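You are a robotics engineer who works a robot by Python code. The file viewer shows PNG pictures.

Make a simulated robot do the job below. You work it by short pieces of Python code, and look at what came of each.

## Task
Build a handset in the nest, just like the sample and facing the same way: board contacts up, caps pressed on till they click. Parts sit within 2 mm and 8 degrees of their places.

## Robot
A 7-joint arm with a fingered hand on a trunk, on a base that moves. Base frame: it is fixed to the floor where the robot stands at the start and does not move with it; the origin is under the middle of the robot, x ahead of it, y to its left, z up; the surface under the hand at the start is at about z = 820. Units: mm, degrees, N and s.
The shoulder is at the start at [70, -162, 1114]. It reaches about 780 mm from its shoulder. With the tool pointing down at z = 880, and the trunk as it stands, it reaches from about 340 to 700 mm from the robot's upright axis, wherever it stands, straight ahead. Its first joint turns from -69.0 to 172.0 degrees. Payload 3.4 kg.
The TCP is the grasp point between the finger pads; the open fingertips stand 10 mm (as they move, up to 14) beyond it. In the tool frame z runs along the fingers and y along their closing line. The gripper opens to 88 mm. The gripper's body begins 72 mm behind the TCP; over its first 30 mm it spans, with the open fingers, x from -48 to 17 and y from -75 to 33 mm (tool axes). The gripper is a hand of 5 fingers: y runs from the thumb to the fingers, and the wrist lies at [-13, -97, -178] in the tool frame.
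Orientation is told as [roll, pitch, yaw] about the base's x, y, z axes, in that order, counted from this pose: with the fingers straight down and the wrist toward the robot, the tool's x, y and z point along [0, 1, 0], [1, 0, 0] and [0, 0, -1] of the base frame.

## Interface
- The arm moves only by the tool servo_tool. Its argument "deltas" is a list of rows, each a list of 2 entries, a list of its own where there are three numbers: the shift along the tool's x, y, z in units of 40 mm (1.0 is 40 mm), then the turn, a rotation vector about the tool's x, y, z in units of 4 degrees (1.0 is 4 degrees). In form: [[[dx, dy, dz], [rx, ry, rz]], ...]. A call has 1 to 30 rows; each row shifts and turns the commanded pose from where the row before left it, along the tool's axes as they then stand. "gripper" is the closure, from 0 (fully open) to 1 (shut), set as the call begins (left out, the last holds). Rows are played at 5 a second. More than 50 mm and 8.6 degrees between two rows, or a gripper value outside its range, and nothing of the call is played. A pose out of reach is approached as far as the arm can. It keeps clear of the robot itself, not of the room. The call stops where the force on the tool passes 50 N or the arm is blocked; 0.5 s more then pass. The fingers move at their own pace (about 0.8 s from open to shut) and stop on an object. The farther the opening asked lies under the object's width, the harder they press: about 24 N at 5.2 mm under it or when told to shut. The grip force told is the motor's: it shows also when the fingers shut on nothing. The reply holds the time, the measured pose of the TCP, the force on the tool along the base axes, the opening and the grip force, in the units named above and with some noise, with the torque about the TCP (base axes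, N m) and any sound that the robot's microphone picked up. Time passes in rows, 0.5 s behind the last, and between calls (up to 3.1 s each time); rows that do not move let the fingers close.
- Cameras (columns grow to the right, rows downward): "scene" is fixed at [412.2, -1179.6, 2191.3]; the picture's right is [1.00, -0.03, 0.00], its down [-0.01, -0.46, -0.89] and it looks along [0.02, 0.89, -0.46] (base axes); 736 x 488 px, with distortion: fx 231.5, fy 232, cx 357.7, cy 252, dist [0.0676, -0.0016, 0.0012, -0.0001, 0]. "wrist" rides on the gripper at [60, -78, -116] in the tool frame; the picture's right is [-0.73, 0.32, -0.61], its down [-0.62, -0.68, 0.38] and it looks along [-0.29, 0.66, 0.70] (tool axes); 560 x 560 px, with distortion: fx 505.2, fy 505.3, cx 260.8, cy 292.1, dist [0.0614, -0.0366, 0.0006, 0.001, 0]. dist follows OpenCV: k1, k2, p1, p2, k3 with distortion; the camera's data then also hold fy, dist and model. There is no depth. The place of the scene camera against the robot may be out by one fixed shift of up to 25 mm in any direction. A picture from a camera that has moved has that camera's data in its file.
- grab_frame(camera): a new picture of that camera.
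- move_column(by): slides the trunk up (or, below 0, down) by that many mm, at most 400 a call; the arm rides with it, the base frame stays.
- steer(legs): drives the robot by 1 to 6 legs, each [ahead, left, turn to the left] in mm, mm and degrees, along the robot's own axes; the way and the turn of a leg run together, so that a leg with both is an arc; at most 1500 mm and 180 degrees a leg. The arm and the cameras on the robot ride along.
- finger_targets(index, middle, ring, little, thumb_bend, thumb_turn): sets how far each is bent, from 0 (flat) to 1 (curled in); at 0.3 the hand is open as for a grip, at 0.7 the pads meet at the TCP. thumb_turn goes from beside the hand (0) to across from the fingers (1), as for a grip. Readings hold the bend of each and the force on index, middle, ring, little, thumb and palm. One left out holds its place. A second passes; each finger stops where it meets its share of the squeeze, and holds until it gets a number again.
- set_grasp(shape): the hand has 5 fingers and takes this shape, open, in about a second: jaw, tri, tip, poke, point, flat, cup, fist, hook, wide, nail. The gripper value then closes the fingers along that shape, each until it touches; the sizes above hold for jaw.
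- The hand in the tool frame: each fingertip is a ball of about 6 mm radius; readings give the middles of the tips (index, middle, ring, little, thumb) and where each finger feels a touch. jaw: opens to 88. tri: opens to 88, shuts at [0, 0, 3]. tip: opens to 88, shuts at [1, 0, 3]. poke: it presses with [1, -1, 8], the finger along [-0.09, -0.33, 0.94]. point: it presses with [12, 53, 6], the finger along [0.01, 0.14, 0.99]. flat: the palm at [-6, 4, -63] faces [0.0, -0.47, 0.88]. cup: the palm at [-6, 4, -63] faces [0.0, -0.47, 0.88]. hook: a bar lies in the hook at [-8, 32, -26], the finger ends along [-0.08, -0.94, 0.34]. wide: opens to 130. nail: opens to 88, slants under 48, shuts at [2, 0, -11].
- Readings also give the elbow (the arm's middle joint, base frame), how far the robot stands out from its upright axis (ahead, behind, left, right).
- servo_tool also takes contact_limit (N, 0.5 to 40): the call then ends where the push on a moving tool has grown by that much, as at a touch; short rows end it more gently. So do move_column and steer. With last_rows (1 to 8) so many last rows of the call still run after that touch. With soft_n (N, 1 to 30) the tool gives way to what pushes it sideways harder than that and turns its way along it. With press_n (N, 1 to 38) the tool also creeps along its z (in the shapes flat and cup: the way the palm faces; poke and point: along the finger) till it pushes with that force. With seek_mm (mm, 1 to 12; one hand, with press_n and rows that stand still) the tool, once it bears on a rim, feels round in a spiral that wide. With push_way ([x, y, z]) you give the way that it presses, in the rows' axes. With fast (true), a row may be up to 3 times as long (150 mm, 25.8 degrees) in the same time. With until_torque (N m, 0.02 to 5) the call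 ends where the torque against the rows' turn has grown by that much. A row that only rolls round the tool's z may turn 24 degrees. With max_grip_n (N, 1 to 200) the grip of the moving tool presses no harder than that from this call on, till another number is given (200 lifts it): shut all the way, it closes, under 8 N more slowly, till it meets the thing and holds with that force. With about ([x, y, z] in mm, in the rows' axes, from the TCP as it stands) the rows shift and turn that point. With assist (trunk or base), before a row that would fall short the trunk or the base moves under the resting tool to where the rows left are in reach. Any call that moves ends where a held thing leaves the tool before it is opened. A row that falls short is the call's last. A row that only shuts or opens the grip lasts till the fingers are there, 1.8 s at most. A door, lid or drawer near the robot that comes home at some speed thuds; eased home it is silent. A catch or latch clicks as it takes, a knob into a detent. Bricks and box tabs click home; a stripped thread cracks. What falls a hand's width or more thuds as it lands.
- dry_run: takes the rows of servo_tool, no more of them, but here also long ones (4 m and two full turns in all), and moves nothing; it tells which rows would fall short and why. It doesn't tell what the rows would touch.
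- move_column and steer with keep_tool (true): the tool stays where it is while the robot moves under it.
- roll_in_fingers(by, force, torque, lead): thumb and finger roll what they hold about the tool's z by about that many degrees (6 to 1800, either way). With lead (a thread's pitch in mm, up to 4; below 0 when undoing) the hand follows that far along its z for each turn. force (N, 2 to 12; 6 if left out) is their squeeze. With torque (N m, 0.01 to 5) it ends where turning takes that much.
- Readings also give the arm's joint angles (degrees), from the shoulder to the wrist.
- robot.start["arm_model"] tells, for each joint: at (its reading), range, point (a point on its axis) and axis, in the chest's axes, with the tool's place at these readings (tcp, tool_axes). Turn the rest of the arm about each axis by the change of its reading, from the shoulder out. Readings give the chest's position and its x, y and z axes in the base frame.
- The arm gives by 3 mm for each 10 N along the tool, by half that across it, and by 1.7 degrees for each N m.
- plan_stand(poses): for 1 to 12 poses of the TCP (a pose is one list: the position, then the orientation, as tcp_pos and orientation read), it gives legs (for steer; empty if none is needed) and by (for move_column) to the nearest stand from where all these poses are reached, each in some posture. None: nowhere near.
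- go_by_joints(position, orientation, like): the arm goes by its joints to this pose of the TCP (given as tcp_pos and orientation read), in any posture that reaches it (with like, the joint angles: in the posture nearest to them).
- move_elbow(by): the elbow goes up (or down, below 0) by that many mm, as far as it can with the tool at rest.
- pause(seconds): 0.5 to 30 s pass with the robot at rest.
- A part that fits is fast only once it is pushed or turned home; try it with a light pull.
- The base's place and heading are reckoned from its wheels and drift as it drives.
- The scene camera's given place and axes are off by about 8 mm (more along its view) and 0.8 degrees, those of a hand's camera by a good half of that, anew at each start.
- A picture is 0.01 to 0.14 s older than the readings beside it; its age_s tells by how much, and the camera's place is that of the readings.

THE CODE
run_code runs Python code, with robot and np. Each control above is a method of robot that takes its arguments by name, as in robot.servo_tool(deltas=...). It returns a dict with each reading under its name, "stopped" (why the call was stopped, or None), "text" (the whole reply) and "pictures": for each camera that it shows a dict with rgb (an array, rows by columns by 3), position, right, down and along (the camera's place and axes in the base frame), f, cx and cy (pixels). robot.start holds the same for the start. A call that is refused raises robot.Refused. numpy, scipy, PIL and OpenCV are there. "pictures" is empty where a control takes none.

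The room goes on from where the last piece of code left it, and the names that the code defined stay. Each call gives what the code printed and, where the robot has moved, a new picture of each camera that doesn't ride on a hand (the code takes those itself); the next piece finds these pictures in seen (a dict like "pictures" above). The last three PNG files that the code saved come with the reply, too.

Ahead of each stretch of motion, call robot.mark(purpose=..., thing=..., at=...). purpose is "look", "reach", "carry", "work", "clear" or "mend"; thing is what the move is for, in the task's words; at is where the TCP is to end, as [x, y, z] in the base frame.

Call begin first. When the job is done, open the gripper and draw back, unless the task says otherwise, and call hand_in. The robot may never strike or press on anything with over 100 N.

Request:
begin()

```text
The code runs in /workdir/runs/start0.
time: 0.0
tcp_pos: [523.1, -163.1, 1152.0]
orientation: [0.2, 0.0, 0.0]
force: [-0.4, -1.1, 0.3]
ft_torque: [-0.02, 0.01, -0.01]
opening: 87.8
gripper_force: 0.2
shape: jaw
bend: [0.3, 0.3, 0.3, 0.3, 0.3, 0.97]
finger forces: [0.0, 0.1, 0.0, 0.0, 0.0, 0.1]
fingertips: [[5.0, 49.0, 2.4], [-9.1, 50.2, 3.5], [-23.0, 49.5, 0.2], [-35.4, 47.7, -16.3], [-0.6, -49.6, 1.1]]
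joint angles: [128.4, 45.3, -100.2, 98.5, -90.4, 80.8, -126.9]
elbow: [259.0, -361.4, 1257.9]
trunk travel left (down, up): [-600.0, 340.0]
robot x, y, heading: [-0.4, 0.5, -0.1]
stands out: [588.0, 261.0, 261.0, 432.0]
chest position: [2.0, -2.6, 1112.4]
chest axes: [[1.0, 0.0, -0.0007], [0.0, 1.0, 0.0017], [0.0007, -0.0017, 1.0]]
at 0 s; pictures: scene
```

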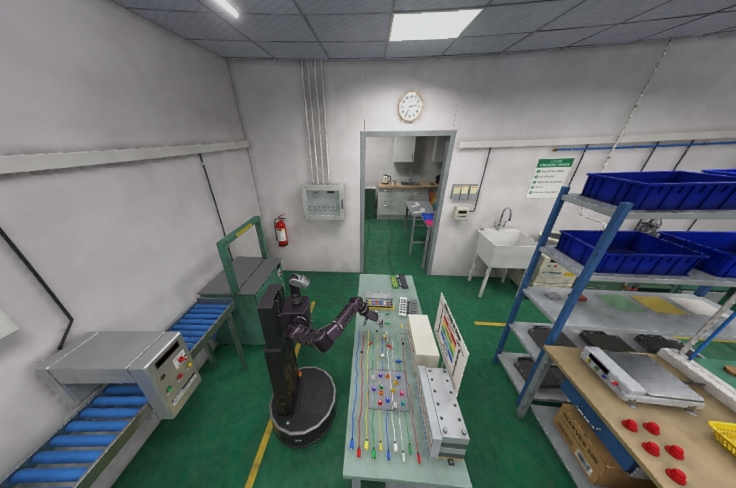

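```python
from PIL import Image
import cv2
print({k:(v if k not in('pictures',) else None) for k,v in robot.start.items()})
r=robot.grab_frame(camera='scene')
p=r['pictures']['scene']; print({k:v for k,v in p.items() if k!='rgb'})
im=p['rgb']
Image.fromarray(im[255:375,325:465]).resize((1260,1080),Image.BICUBIC).save('s1.png')
r=robot.grab_frame(camera='wrist')
p=r['pictures']['wrist']; print({k:v for k,v in p.items() if k!='rgb'})
Image.fromarray(p['rgb']).resize((1120,1120),Image.BICUBIC).save('w1.png')
```

```text
{'stopped': None, 'text': 'time: 0.0\ntcp_pos: [523.1, -163.1, 1152.0]\norientation: [0.2, 0.0, 0.0]\nforce: [-0.4, -1.1, 0.3]\nft_torque: [-0.02, 0.01, -0.01]\nopening: 87.8\ngripper_force: 0.2\nshape: jaw\nbend: [0.3, 0.3, 0.3, 0.3, 0.3, 0.97]\nfinger forces: [0.0, 0.1, 0.0, 0.0, 0.0, 0.1]\nfingertips: [[5.0, 49.0, 2.4], [-9.1, 50.2, 3.5], [-23.0, 49.5, 0.2], [-35.4, 47.7, -16.3], [-0.6, -49.6, 1.1]]\njoint angles: [128.4, 45.3, -100.2, 98.5, -90.4, 80.8, -126.9]\nelbow: [259.0, -361.4, 1257.9]\ntrunk travel left (down, up): [-600.0, 340.0]\nrobot x, y, heading: [-0.4, 0.5, -0.1]\nstands out: [588.0, 261.0, 261.0, 432.0]\nchest position: [2.0, -2.6, 1112.4]\nchest axes: [[1.0, 0.0, -0.0007], [0.0, 1.0, 0.0017], [0.0007, -0.0017, 1.0]]', 'time': 0.0, 'tcp_pos': [523.1, -163.1, 1152.0], 'orientation': [0.2, 0.0, 0.0], 'force': [-0.4, -1.1, 0.3], 'ft_torque': [-0.02, 0.01, -0.01], 'opening': 87.8, 'gripper_force': 0.2, 'shape': 'jaw', 'bend': [0.3, 0.3, 0.3, 0.3, 0.3, 0.97], 'finger forces': [0.0, 0.1, 0.0, 0.0, 0.0, 0.1], 'fingertips': [[5.0, 49.0, 2.4], [-9.1, 50.2, 3.5], [-23.0, 49.5, 0.2], [-35.4, 47.7, -16.3], [-0.6, -49.6, 1.1]], 'joint angles': [128.4, 45.3, -100.2, 98.5, -90.4, 80.8, -126.9], 'elbow': [259.0, -361.4, 1257.9], 'trunk travel left (down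, up)': [-600.0, 340.0], 'robot x, y, heading': [-0.4, 0.5, -0.1], 'stands out': [588.0, 261.0, 261.0, 432.0], 'chest position': [2.0, -2.6, 1112.4], 'chest axes': [[1.0, 0.0, -0.0007], [0.0, 1.0, 0.0017], [0.0007, -0.0017, 1.0]], 'pictures': None, 'arm_model': {'at': [128.39, 45.31, -100.16, 98.46, -90.4, 80.81, -126.94], 'range': [[-66.0, 170.0], [-23.0, 147.0], [-147.0, 147.0], [2.0, 144.0], [-164.0, 164.0], [-81.0, 81.0], [-172.0, 172.0]], 'point': [[69.2, -93.2, 0.2], [69.2, -159.8, 0.3], [120.2, -225.6, 41.0], [258.1, -359.4, 144.2], [324.0, -310.6, 176.8], [425.1, -170.4, 217.3], [458.3, -170.5, 173.4]], 'axis': [[0.0, -1.0, 0.0017], [0.6216, -0.0013, -0.7833], [0.5508, -0.7102, 0.4383], [-0.5137, 0.1254, 0.8488], [0.5696, 0.7896, 0.2281], [-0.638, 0.5997, -0.483], [0.6024, -0.0019, -0.7982]], 'slides': [False, False, False, False, False, False, False], 'tcp': [522.1, -158.2, 39.5], 'tool_axes': [[-0.0001, 1.0, -0.0024], [1.0, 0.0001, 0.0008], [0.0008, -0.0024, -1.0]]}}
{'position': array([  412.2, -1179.6,  2191.3]), 'right': array([ 0.9997, -0.0259,  0.    ]), 'down': array([-0.0119, -0.4589, -0.8884]), 'along': array([ 0.023 ,  0.8881, -0.4591]), 'f': 231.5, 'cx': 357.7, 'cy': 252.0, 'fy': 232.0, 'dist': array([ 0.0676, -0.0016,  0.0012, -0.0001,  0.    ]), 'model': 'radial', 'age_s': 0.04}
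{'position': array([ 444.6, -103.4, 1266.1]), 'right': array([ 0.3229, -0.7265,  0.6066]), 'down': array([-0.6833, -0.6224, -0.3817]), 'along': array([ 0.6548, -0.2912, -0.6974]), 'f': 505.2, 'cx': 260.8, 'cy': 292.1, 'fy': 505.3, 'dist': array([ 0.0614, -0.0366,  0.0006,  0.001 ,  0.    ]), 'model': 'radial', 'age_s': 0.053}
at 0 s; pictures: s1.png, w1.png
```

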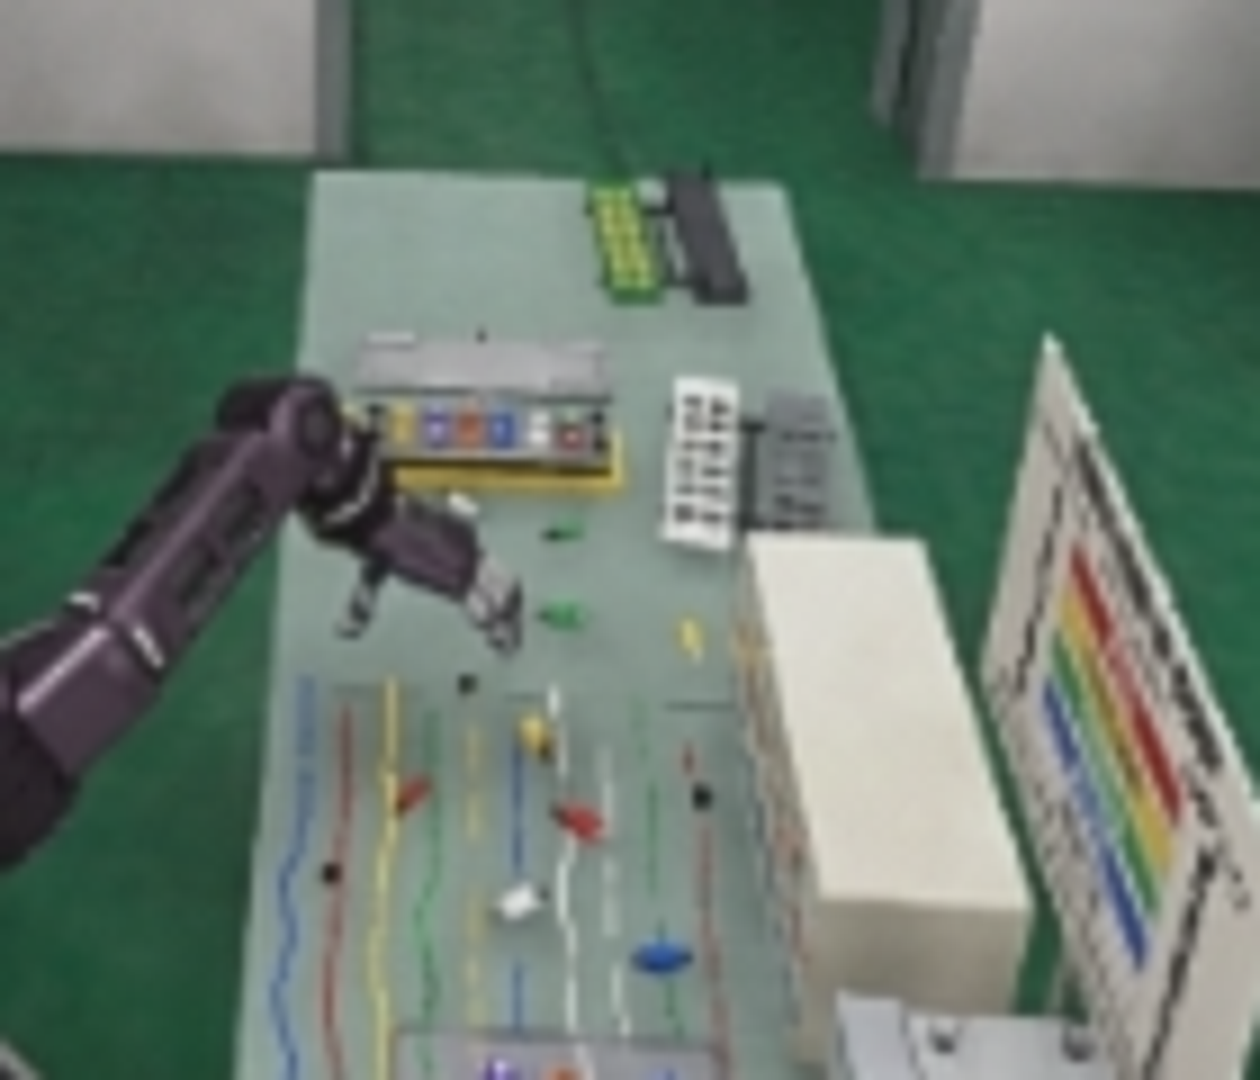

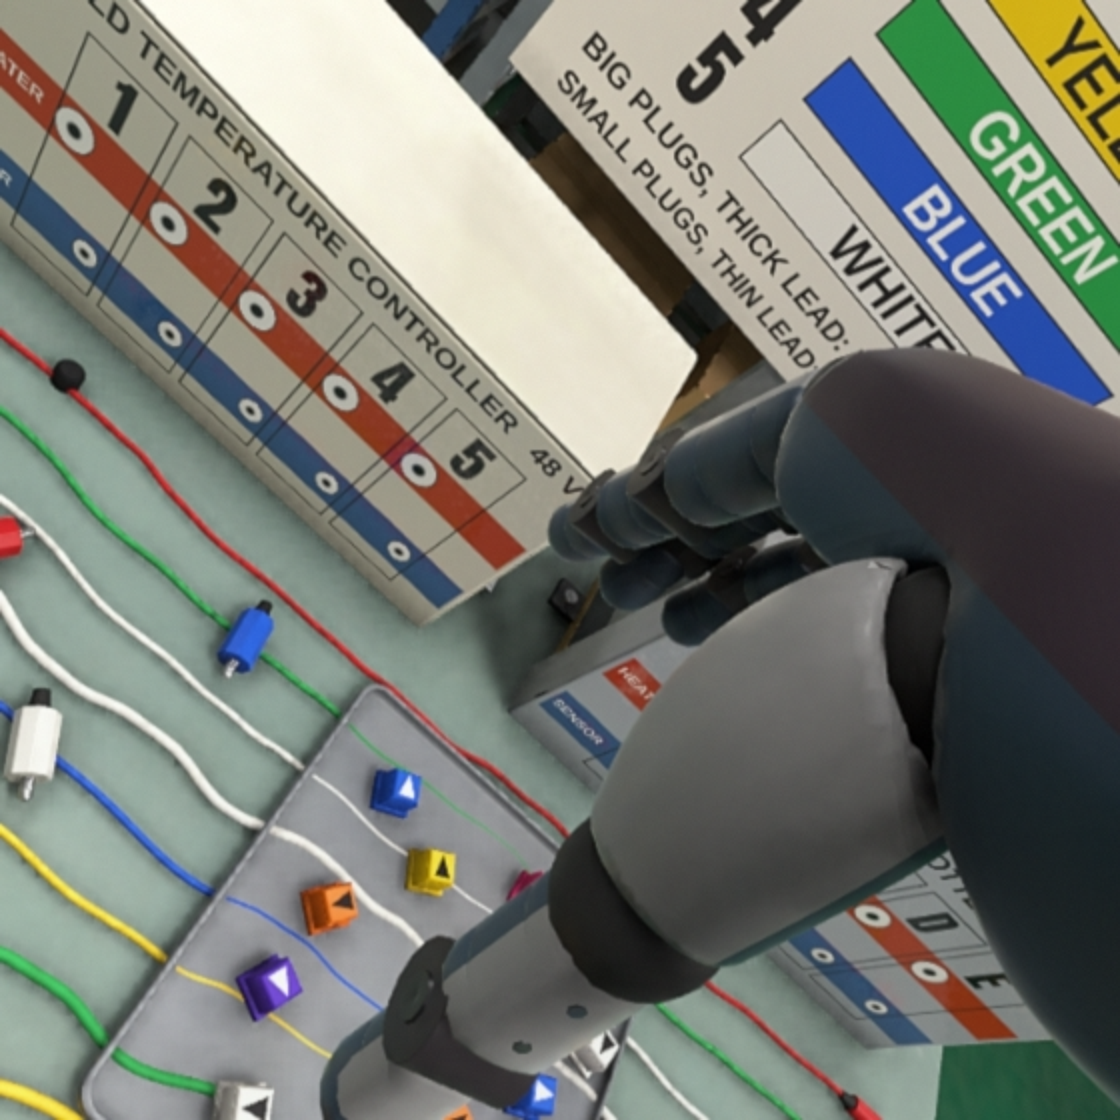

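```python
ims=[robot.grab_frame(camera='scene')['pictures']['scene'] for _ in range(12)]
SC=ims[0]
avg=np.mean([i['rgb'].astype(float) for i in ims],0).astype(np.uint8)
Image.fromarray(avg[265:488,330:480]).resize((900,1338),Image.LANCZOS).save('s1.png')
Image.fromarray(avg[268:325,355:430]).resize((1200,912),Image.LANCZOS).save('s2.png')
Image.fromarray(avg[360:420,355:425]).resize((1120,960),Image.LANCZOS).save('s3.png')
def ray(p,uv):
    K=np.array([[p['f'],0,p['cx']],[0,p['fy'],p['cy']],[0,0,1]])
    n=cv2.undistortPoints(np.array(uv,float).reshape(-1,1,2),K,np.array(p['dist'],float)).reshape(-1,2)
    d=n[:,:1]*np.array(p['right'])+n[:,1:]*np.array(p['down'])+np.array(p['along'])
    return d/np.linalg.norm(d,axis=1)[:,None]
def onz(p,uv,z):
    d=ray(p,uv); o=np.array(p['position']); return o+d*((z-o[2])/d[:,2])[:,None]
def proj(p,X):
    X=np.array(X,float).reshape(-1,3)-p['position']
    c=np.stack([X@p['right'],X@p['down'],X@p['along']],1)
    K=np.array([[p['f'],0,p['cx']],[0,p['fy'],p['cy']],[0,0,1]])
    return cv2.projectPoints(c,np.zeros(3),np.zeros(3),K,np.array(p['dist'],float))[0].reshape(-1,2)
print(onz(SC,[[365,303],[393,303],[393,309],[379,295],[369,371],[405,371],[410,410],[368,410],[360,274],[412,275],[343,477],[472,487],[403,305],[397,282]],820).round())
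```

```text
[[ 521.  471.  820.]
 [ 773.  466.  820.]
 [ 760.  387.  820.]
 [ 660.  583.  820.]
 [ 510. -187.  820.]
 [ 741. -191.  820.]
 [ 719. -417.  820.]
 [ 489. -414.  820.]
 [ 492.  952.  820.]
 [1052.  919.  820.]
 [ 361. -674.  820.]
 [ 911. -709.  820.]
 [ 858.  437.  820.]
 [ 868.  792.  820.]]
at 0 s; pictures: s1.png, s2.png, s3.png
```

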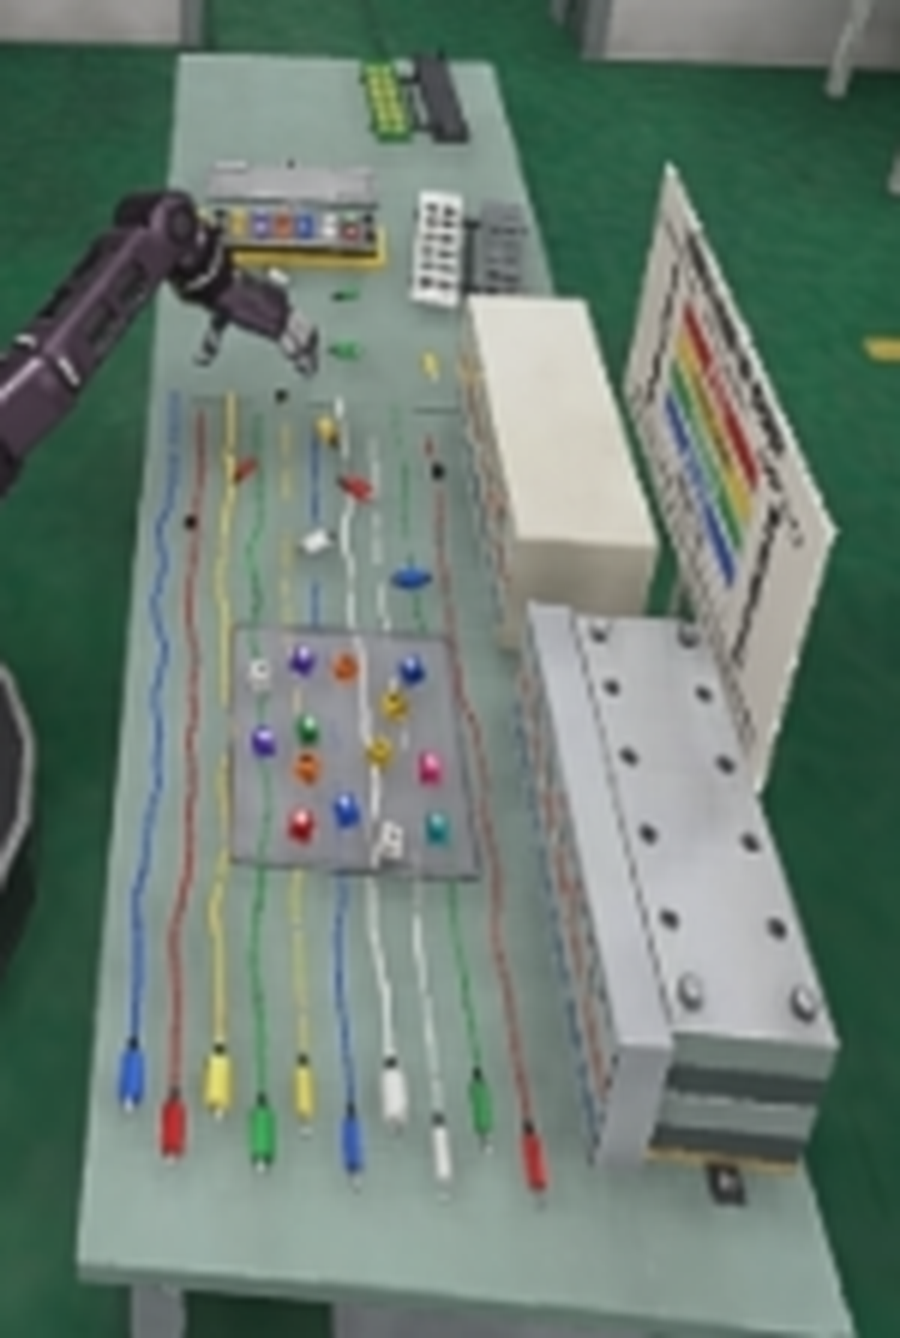

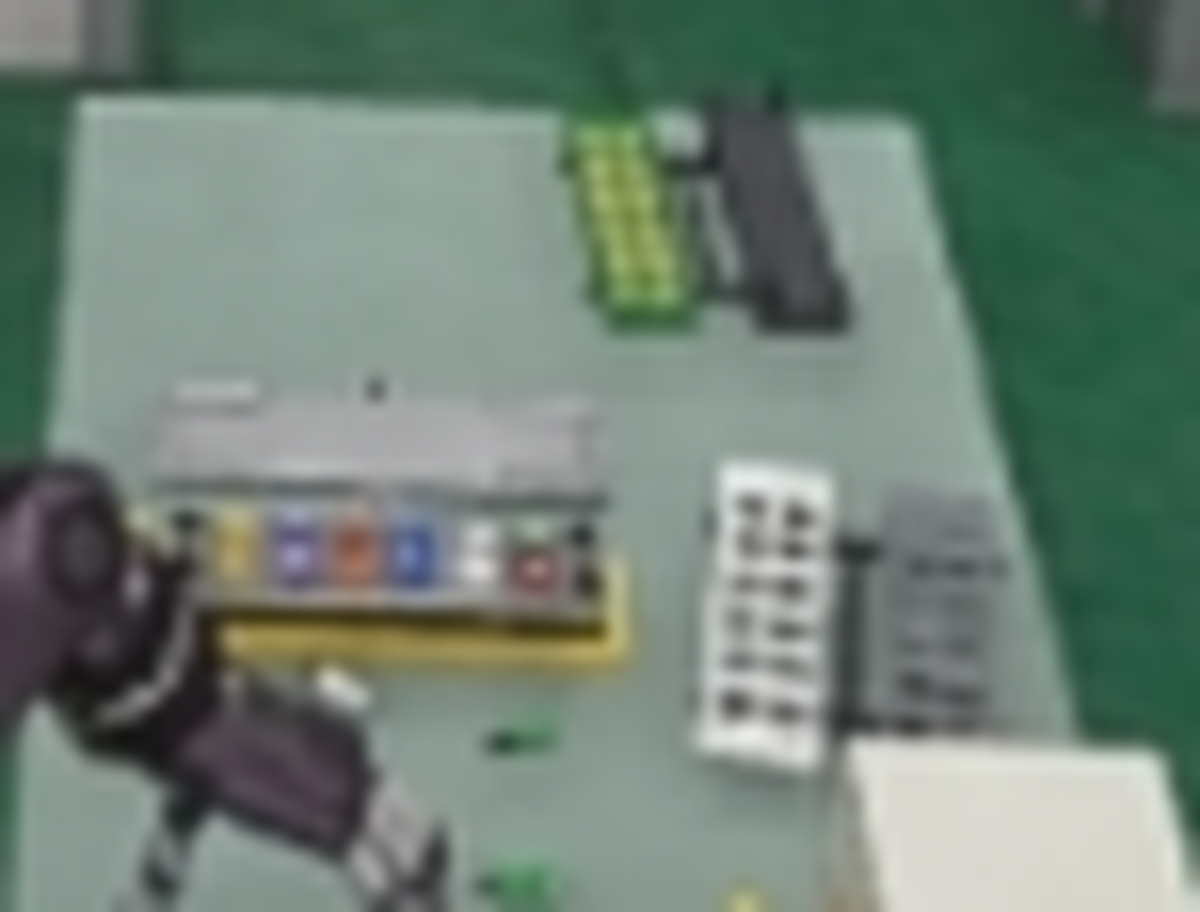

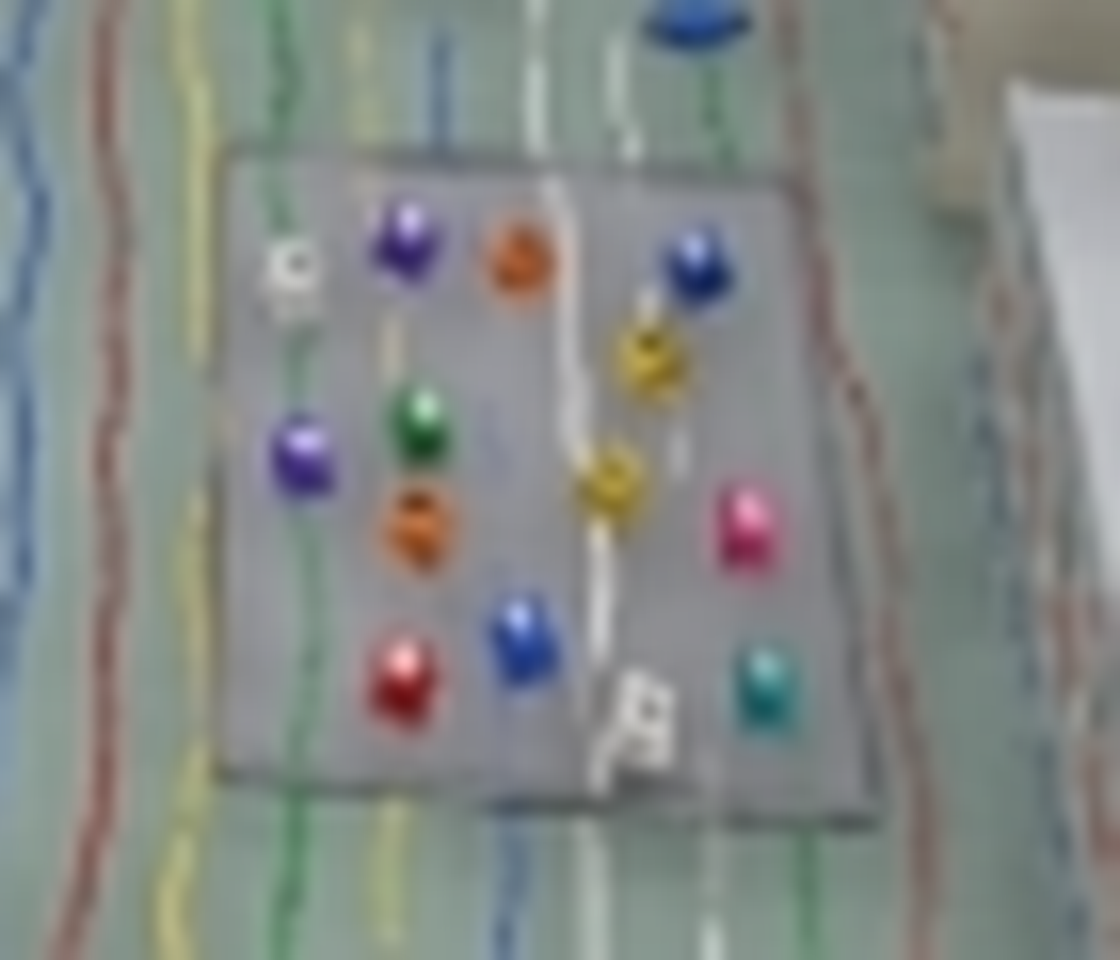

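```python
from scipy.spatial.transform import Rotation as Rot
from scipy.optimize import least_squares
R0=np.array([[0,1,0],[1,0,0],[0,0,-1.]]).T
def Rof(o): return Rot.from_euler('xyz',o,degrees=True).as_matrix()@R0
def oof(R): return Rot.from_matrix(R@R0.T).as_euler('xyz',degrees=True)
AM=robot.start['arm_model']
q0=np.array(AM['at']); PT=np.array(AM['point']); AX=np.array(AM['axis']); AX/=np.linalg.norm(AX,axis=1)[:,None]
RNG=np.array(AM['range'])
def rod(a,t):
    K=np.array([[0,-a[2],a[1]],[a[2],0,-a[0]],[-a[1],a[0],0]]); return np.eye(3)+np.sin(t)*K+(1-np.cos(t))*K@K
def fk(q,all=False):
    R=np.eye(3); t=np.zeros(3); pts=[]; axs=[]
    for i in range(7):
        pts.append(R@PT[i]+t); axs.append(R@AX[i])
        Ri=rod(AX[i],np.radians(q[i]-q0[i])); ti=PT[i]-Ri@PT[i]
        t=R@ti+t; R=R@Ri
    p=R@np.array(AM['tcp'])+t; Rt=R@np.array(AM['tool_axes']).T
    return (p,Rt,np.array(pts),np.array(axs)) if all else (p,Rt)
def ik(p,R,qi,it=80,marg=3):
    q=np.array(qi,float)
    for k in range(it):
        pp,RR,pts,axs=fk(q,True)
        e=np.r_[(p-pp)/300,Rot.from_matrix(R@RR.T).as_rotvec()]
        if np.linalg.norm(e)<1e-3: return q,True
        J=np.r_[np.cross(axs,pp-pts).T/300,axs.T]
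        free=np.ones(7,bool)
        for _ in range(3):
            Jf=J*free
            dq=np.degrees(Jf.T@np.linalg.solve(Jf@Jf.T+1e-3*np.eye(6),e))
            bad=((q<=RNG[:,0]+marg)&(dq<0))|((q>=RNG[:,1]-marg)&(dq>0))
            if not bad.any(): break
            free&=~bad
        m=np.abs(dq).max()
        if m>15: dq*=15/m
        q=np.clip(q+dq,RNG[:,0]+marg,RNG[:,1]-marg)
    return q,False
rng=np.random.default_rng(0)
def reach(p,o,chest,hd=0,n=3):
    Rb=Rot.from_euler('z',hd,degrees=True).as_matrix()
    pl=Rb.T@(np.array(p)-chest); Rl=Rb.T@Rof(o)
    for qi in [q0,[60,45,-45,60,-90,30,-60],[40,30,0,70,0,0,0]][:n]:
        q,ok=ik(pl,Rl,qi)
        if ok: return q
    return None
for ch in ([130,250,1112],[130,250,1250],[130,250,1350],[150,600,1250],[100,-150,1250]):
    print(ch)
    for p in ([520,-220,835],[700,-400,835],[540,520,860],[760,520,860]):
        print(p,[y for y in range(-180,180,15) if reach(p,[0,0,y],np.array(ch),n=2) is not None])
```

```text
[130, 250, 1112]
[520, -220, 835] [-60, -45, -30, -15, 15, 30, 45, 60, 75]
[700, -400, 835] []
[540, 520, 860] [30, 45, 60, 75, 90, 105, 120]
[760, 520, 860] []
[130, 250, 1250]
[520, -220, 835] [-165, -150, -135, -120, -105, -90, -75, -60, -45, -30, -15, 0, 75]
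[700, -400, 835] []
[540, 520, 860] [30, 45, 60, 75, 90, 105]
[760, 520, 860] []
[130, 250, 1350]
[520, -220, 835] [-135, -120, -105, -90, -75, -60, -30, -15, 0, 15, 30]
[700, -400, 835] []
[540, 520, 860] [45, 60]
[760, 520, 860] []
[150, 600, 1250]
[520, -220, 835] []
[700, -400, 835] []
[540, 520, 860] [-180, -165, -150, -135, -120, -105, -90, -75, -60, -15, 30, 45, 60, 75, 90, 105, 120, 135, 150, 165]
[760, 520, 860] [-75, -60, -45, -30, -15, 0, 15, 30, 75]
[100, -150, 1250]
[520, -220, 835] [-180, -165, -150, -135, -120, -105, -90, -75, -60, -45, -30, -15, 30, 45, 60, 75, 90, 105, 120, 135, 150, 165]
[700, -400, 835] [-90, -75, -60, -45, -30, -15, 0, 15]
[540, 520, 860] []
[760, 520, 860] []
at 0 s; pictures: none, as the robot has not moved
```

```python
W0=robot.grab_frame(camera='wrist'); pw=W0['pictures']['wrist']
Rt=Rof(W0['orientation']); 
CAM_T=Rt.T@(pw['position']-np.array(W0['tcp_pos'])); CAM_R=Rt.T@np.stack([pw['right'],pw['down'],pw['along']],1)
print(CAM_T,CAM_R)
def camat(p,o):
    R=Rof(o); C=R@CAM_R
    d=dict(pw); d.pop('rgb'); d.update(position=np.array(p)+R@CAM_T,right=C[:,0],down=C[:,1],along=C[:,2]); return d
pts=[[500,400,820],[770,390,820],[770,600,820],[500,600,820],[860,440,820],[950,440,820],[868,790,820],[950,790,820]]
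for t in ([523,487,1152],[523,600,1152],[600,600,1152]):
    print(t,proj(camat(t,[0,0,0]),pts).round().tolist())
```

```text
Traceback (most recent call last):
  File "code4", line 3, in <module>
    Rt=Rof(W0['orientation']);
           ~~^^^^^^^^^^^^^^^
KeyError: 'orientation'
at 0 s; pictures: none, as the robot has not moved
```

```python
print(W0.keys(), W0['text'])
S=robot.start
Rt=Rof(S['orientation']); 
CAM_T=Rt.T@(pw['position']-np.array(S['tcp_pos'])); CAM_R=Rt.T@np.stack([pw['right'],pw['down'],pw['along']],1)
print(CAM_T,CAM_R)
def camat(p,o):
    R=Rof(o); C=R@CAM_R
    d=dict(pw); d.pop('rgb'); d.update(position=np.array(p)+R@CAM_T,right=C[:,0],down=C[:,1],along=C[:,2]); return d
pts=[[500,400,820],[770,390,820],[770,600,820],[500,600,820],[860,440,820],[950,440,820],[868,790,820],[950,790,820]]
for t in ([523,487,1152],[523,600,1152],[600,600,1152]):
    print(t,proj(camat(t,[0,0,0]),pts).round().tolist())
```

```text
dict_keys(['stopped', 'text', 'taken', 'pictures']) taken
[  60.09791961  -78.5        -113.89091297] [[-0.72437814 -0.62372859 -0.29363261]
 [ 0.3229     -0.6833      0.6548    ]
 [-0.60913226  0.37952509  0.69637927]]
[523, 487, 1152] [[67.0, 587.0], [214.0, 332.0], [55.0, 206.0], [-195.0, 446.0], [212.0, 253.0], [238.0, 210.0], [-50.0, 21.0], [4.0, -4.0]]
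[523, 600, 1152] [[181.0, 650.0], [285.0, 389.0], [146.0, 277.0], [-37.0, 531.0], [278.0, 310.0], [297.0, 264.0], [48.0, 105.0], [89.0, 74.0]]
[600, 600, 1152] [[136.0, 774.0], [265.0, 447.0], [108.0, 330.0], [-126.0, 657.0], [258.0, 356.0], [281.0, 303.0], [0.0, 140.0], [50.0, 103.0]]
at 0 s; pictures: none, as the robot has not moved
```

```python
LOG=[]
def st(r):
    global S
    S=r
    print({k:r.get(k) for k in ['time','stopped','tcp_pos','orientation','force','opening','gripper_force','robot x, y, heading','joint angles']})
    for l in r['text'].split('\n'):
        if any(w in l.lower() for w in ['sound','click','thud','short','heard']): print('!!',l)
    return r
PICS={}
def snap(name,n=4,scale=2,save=True):
    ps=[robot.grab_frame(camera='wrist')['pictures']['wrist'] for _ in range(n)]
    p=dict(ps[-1]); p['rgb']=np.mean([q['rgb'].astype(float) for q in ps],0).round().astype(np.uint8)
    for k in ['position','right','down','along']: p[k]=np.mean([q[k] for q in ps],0)
    p['S']=S
    PICS[name]=p
    if save: Image.fromarray(p['rgb']).resize((560*scale,560*scale),Image.BICUBIC).save(name+'.png')
    return p
PICS['start']=pw
robot.mark(purpose='look',thing='sample and nest',at=[543,617,1152])
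st(robot.steer(legs=[[20,780,0]]))
snap('a1');
```

```text
{'time': 4.6, 'stopped': None, 'tcp_pos': [544.4, 636.7, 1152.3], 'orientation': [0.2, 0.1, 0.3], 'force': [-0.5, 0.4, 0.8], 'opening': 87.8, 'gripper_force': 0.1, 'robot x, y, heading': [21.4, 797.6, 0.4], 'joint angles': [128.4, 45.3, -100.1, 98.5, -90.3, 80.8, -126.9]}
at 5 s; pictures: scene, a1.png
```

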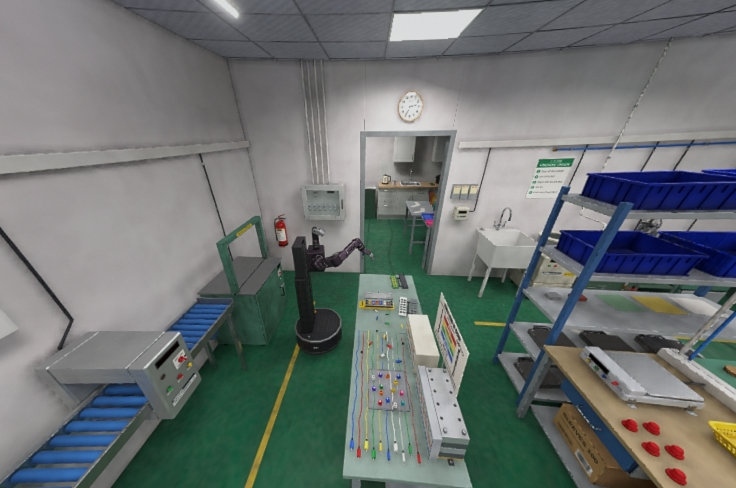

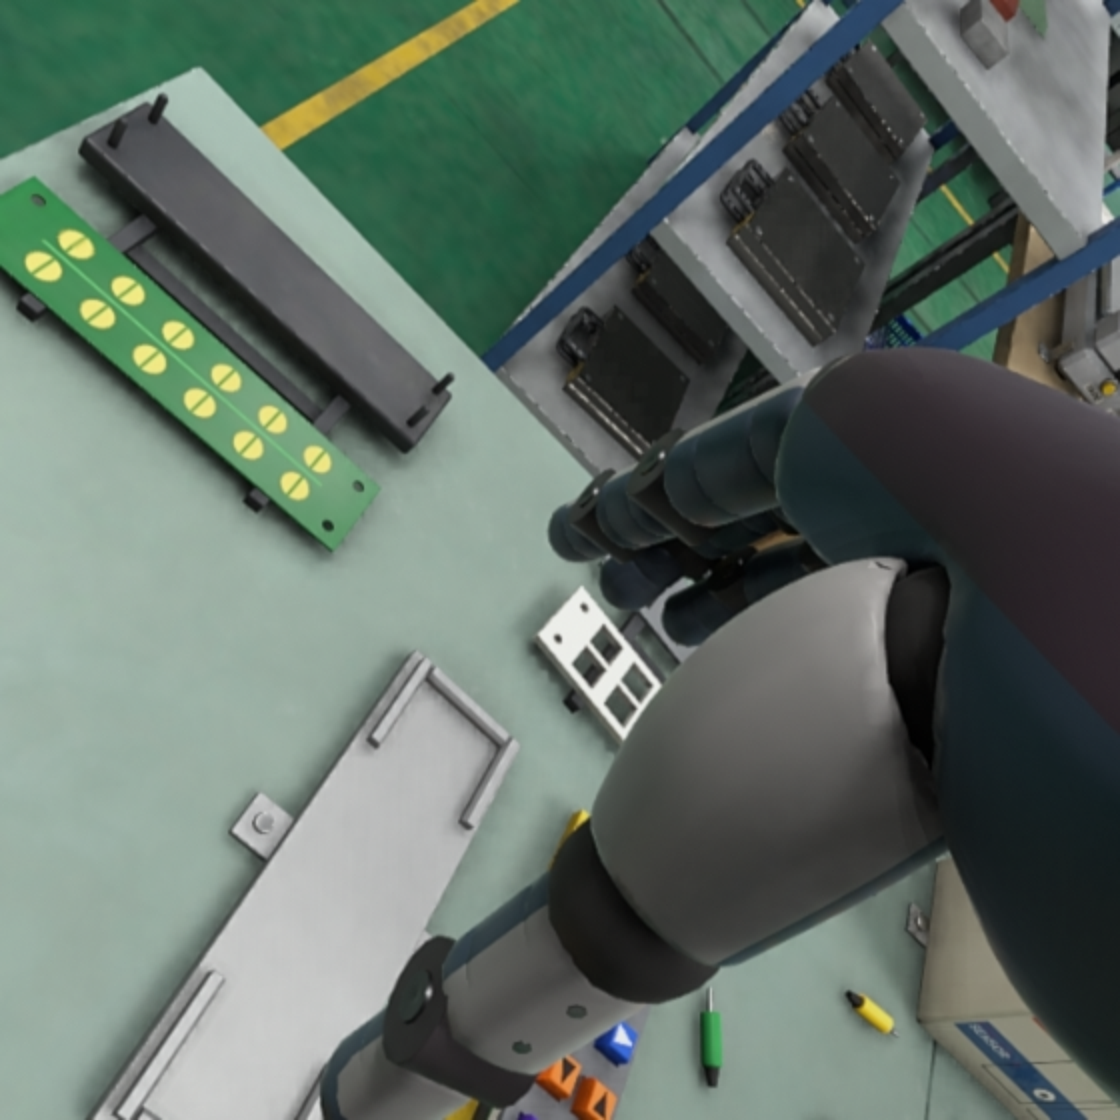

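```python
from PIL import ImageDraw
def ortho(p,x0,x1,y0,y1,z,s=2,grid=50,name=None):
    # picture: up = +x, left = +y
    W=int((y1-y0)*s); H=int((x1-x0)*s)
    ys=y1-(np.arange(W)+.5)/s; xs=x1-(np.arange(H)+.5)/s
    Y,X=np.meshgrid(ys,xs)
    P=np.stack([X,Y,np.full_like(X,z)],-1)-p['position']
    c=np.stack([P@p['right'],P@p['down'],P@p['along']],-1)
    a=c[...,0]/c[...,2]; b=c[...,1]/c[...,2]; r2=a*a+b*b
    k1,k2,p1,p2,k3=p['dist']; f=1+k1*r2+k2*r2*r2
    u=(a*f+2*p1*a*b+p2*(r2+2*a*a))*p['f']+p['cx']; v=(b*f+p1*(r2+2*b*b)+2*p2*a*b)*p['fy']+p['cy']
    u[(c[...,2]<=0)|(r2>2.5)]=-10
    im=cv2.remap(p['rgb'],u.astype(np.float32),v.astype(np.float32),cv2.INTER_CUBIC)
    if name:
        I=Image.fromarray(im); D=ImageDraw.Draw(I,'RGBA')
        if grid:
            for x in np.arange(np.ceil(x0/grid)*grid,x1,grid):
                D.line([(0,(x1-x)*s),(W,(x1-x)*s)],fill=(255,0,255,70)); D.text((2,(x1-x)*s),'%d'%x,fill=(255,0,0))
            for y in np.arange(np.ceil(y0/grid)*grid,y1,grid):
                D.line([((y1-y)*s,0),((y1-y)*s,H)],fill=(255,0,255,70)); D.text(((y1-y)*s+2,2),'%d'%y,fill=(255,0,0))
        I.save(name+'.png')
    return im
ortho(PICS['a1'],450,1100,300,1000,830,s=1.8,name='o1')
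ims=[robot.grab_frame(camera='scene')['pictures']['scene'] for _ in range(12)]
SC=dict(ims[0]); SC['rgb']=np.mean([i['rgb'].astype(float) for i in ims],0).astype(np.uint8)
ortho(SC,450,1100,300,1000,830,s=1.8,name='o2');
```

```text
at 5 s; pictures: o1.png, o2.png
```

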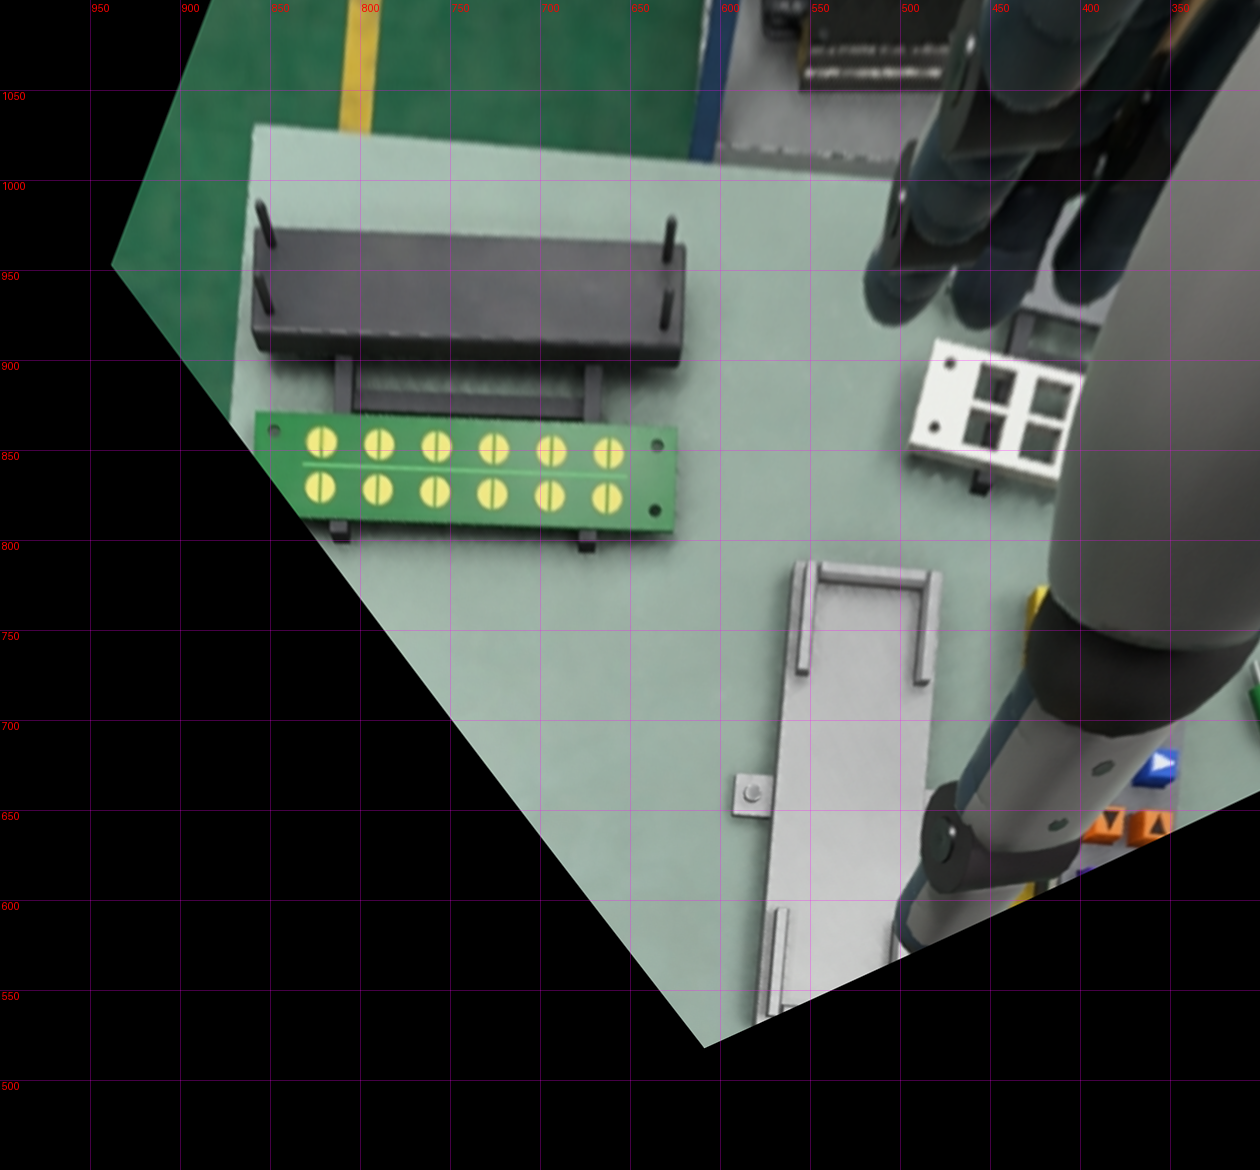

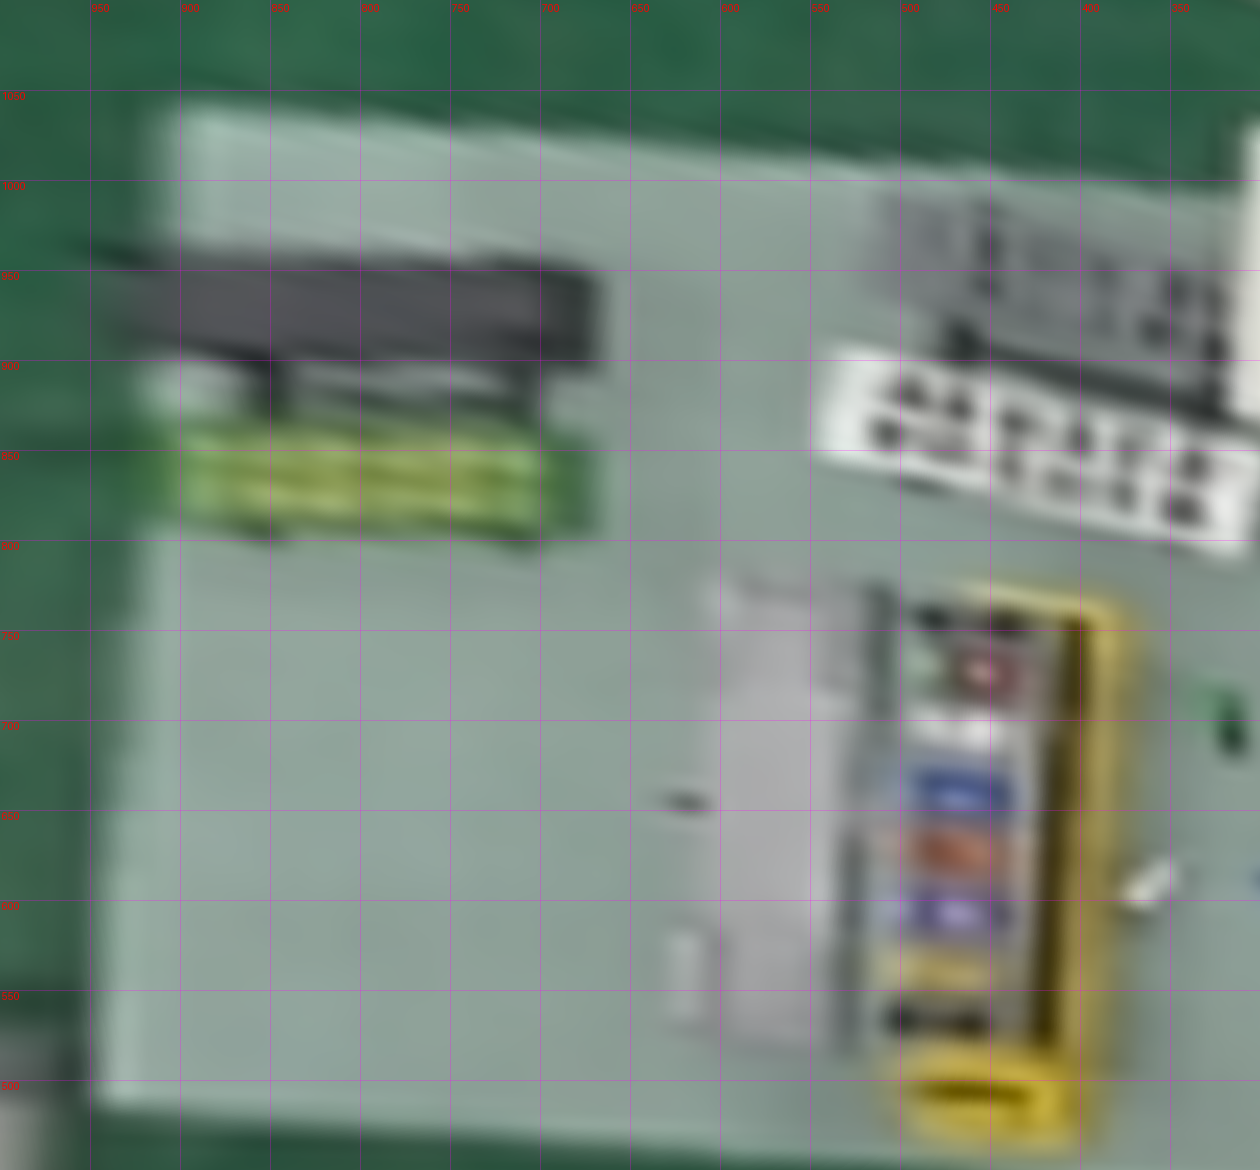

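```python
handpoly=np.array([[160,560],[160,535],[190,505],[215,465],[272,435],[280,412],[297,405],[300,375],[325,330],[297,290],[272,265],[290,240],[330,215],[400,185],[430,172],[480,175],[560,205],[560,560]])
def vis(p,X,m=10):
    uv=proj(p,X); ok=[]
    for u,v in uv:
        ok.append(m<u<560-m and m<v<560-m and cv2.pointPolygonTest(handpoly.astype(np.float32),(float(u),float(v)),True)<-m)
    return np.array(ok),uv
print(onz(PICS['a1'],[[460,508],[470,432]],820), onz(PICS['start'],[[210,312],[257,355]],820))
targ=[[500,430,820],[500,350,860],[765,420,820],[765,340,860],[850,495,830],[800,270,830],[990,480,830],[930,260,830]]
res=[]
for yaw in range(-60,61,10):
  for z in (1000,1050,1100,1150):
    for x in range(400,760,20):
      for y in range(200,700,20):
        c=camat([x,y,z],[0,0,yaw]); ok,uv=vis(c,targ)
        if ok.all(): res.append((np.linalg.norm(c['position']-[640,385,850]).round(),x,y,z,yaw))
res.sort(); print(res[:30])
```

```text
[[822.6959114  104.00299012 820.        ]
 [952.37816453  92.05004439 820.        ]] [[ 788.0648218  -243.37652542  820.        ]
 [ 782.35320618 -319.5475163   820.        ]]
[(np.float64(426.0), 520, 440, 1100, -20), (np.float64(435.0), 500, 440, 1100, -20), (np.float64(450.0), 480, 460, 1100, -20), (np.float64(453.0), 460, 420, 1100, -10), (np.float64(464.0), 440, 420, 1100, -10), (np.float64(468.0), 460, 480, 1100, -20), (np.float64(476.0), 420, 420, 1100, -10), (np.float64(476.0), 520, 460, 1150, -20), (np.float64(481.0), 420, 440, 1100, -10), (np.float64(483.0), 500, 460, 1150, -20), (np.float64(485.0), 400, 360, 1100, 0), (np.float64(486.0), 440, 500, 1100, -20), (np.float64(488.0), 400, 420, 1100, -10), (np.float64(488.0), 500, 480, 1150, -30), (np.float64(489.0), 480, 440, 1150, -10), (np.float64(492.0), 480, 460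, 1150, -20), (np.float64(493.0), 400, 440, 1100, -10), (np.float64(495.0), 460, 440, 1150, -20), (np.float64(495.0), 480, 460, 1150, -10), (np.float64(495.0), 480, 480, 1150, -30), (np.float64(496.0), 420, 500, 1100, -20), (np.float64(499.0), 460, 440, 1150, -10), (np.float64(499.0), 480, 480, 1150, -20), (np.float64(501.0), 460, 460, 1150, -20), (np.float64(503.0), 480, 500, 1150, -30), (np.float64(504.0), 440, 420, 1150, -10), (np.float64(505.0), 420, 520, 1100, -20), (np.float64(505.0), 440, 440, 1150, -20), (np.float64(507.0), 460, 480, 1150, -20), (np.float64(509.0), 440, 440, 1150, -10)]
at 5 s; pictures: none, as the robot has not moved
```

```python
from scipy.spatial.transform import Slerp
def cur(): return np.array(S['tcp_pos'],float),Rof(S['orientation'])
def rows_from(poses,start=None):
    p,R=start or cur(); rows=[]
    for pn,Rn in poses:
        rows.append([(R.T@(pn-p)/40).tolist(),(np.degrees(Rot.from_matrix(R.T@Rn).as_rotvec())/4).tolist()]); p,R=pn,Rn
    return rows
def path(wps,v=40,w=7.5,start=None,blend=25,acc=14,vend=None):
    """wps: list of (pos, euler); smooth, corners rounded; euler angles are interpolated as given (unwrapped)"""
    p,R=start or cur()
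    o=oof(R); o1=np.array(wps[0][1],float); o[2]+=360*np.round((o1[2]-o[2])/360) if abs(o1[2]-o[2])>270 else 0
    Q=[np.r_[p,o]]+[np.r_[np.array(a,float),np.array(b,float)] for a,b in wps]
    def dist(a,b): return max(np.linalg.norm(a[:3]-b[:3]),np.linalg.norm(a[3:]-b[3:])*v/w)
    D=[Q[0]]
    for i in range(1,len(Q)):
        if i<len(Q)-1:
            d0=dist(Q[i-1],Q[i]); d1=dist(Q[i],Q[i+1]); b=min(blend,d0*.45,d1*.45)
            A=Q[i]+(Q[i-1]-Q[i])*b/max(d0,1e-6); B=Q[i]+(Q[i+1]-Q[i])*b/max(d1,1e-6)
            for t in np.linspace(0,1,12): D.append((1-t)**2*A+2*t*(1-t)*Q[i]+t*t*B)
        else: D.append(Q[i])
    D=np.array(D); s=np.r_[0,np.cumsum([dist(a,b) for a,b in zip(D[:-1],D[1:])])]; L=s[-1]
    n=1
    while True:
        stp=np.array([min(v,acc*(i+1),(vend or acc*.7)*(n-i)) for i in range(n)],float)
        if stp.sum()>=L: break
        n+=1
    u=np.cumsum(stp)*L/stp.sum()
    P=np.stack([np.interp(u,s,D[:,k]) for k in range(6)],1)
    return [(q[:3],Rof(q[3:])) for q in P]
def dry(wps,**k):
    rows=rows_from(path(wps,**k),k.get('start'))
    out=robot.dry_run(deltas=rows[:30]); return len(rows),out['text']
def go(wps,v=40,w=7.5,blend=25,acc=14,vend=None,hold=0,**kw):
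    rows=rows_from(path(wps,v=v,w=w,blend=blend,acc=acc,vend=vend))+[[[0,0,0],[0,0,0]]]*hold
    while rows:
        r=robot.servo_tool(deltas=rows[:30],**kw); rows=rows[30:]
        if r['stopped']: break
    return st(r)
print(dry([([520,440,1100],[0,0,-20])]))
robot.mark(purpose='look',thing='sample',at=[520,440,1100])
go([([520,440,1100],[0,0,-20])])
p=snap('a2',n=8)
ortho(p,450,1050,200,620,840,s=2,name='o1');
```

```text
(8, 'every row is in reach\nfingertips at the last pose, as now bent (base frame): [[567.0, 429.0, 1099.0], [563.0, 415.0, 1098.0], [558.0, 402.0, 1101.0], [552.0, 391.0, 1117.0], [472.0, 458.0, 1099.0]]')
{'time': 7.4, 'stopped': None, 'tcp_pos': [518.6, 443.2, 1100.5], 'orientation': [-0.2, 0.1, -20.1], 'force': [1.2, -0.6, -0.2], 'opening': 87.8, 'gripper_force': 0.1, 'robot x, y, heading': [21.4, 797.6, 0.4], 'joint angles': [142.6, 67.0, -123.9, 101.3, -97.4, 78.0, -129.3]}
at 7 s; pictures: scene, a2.png, o1.png
```

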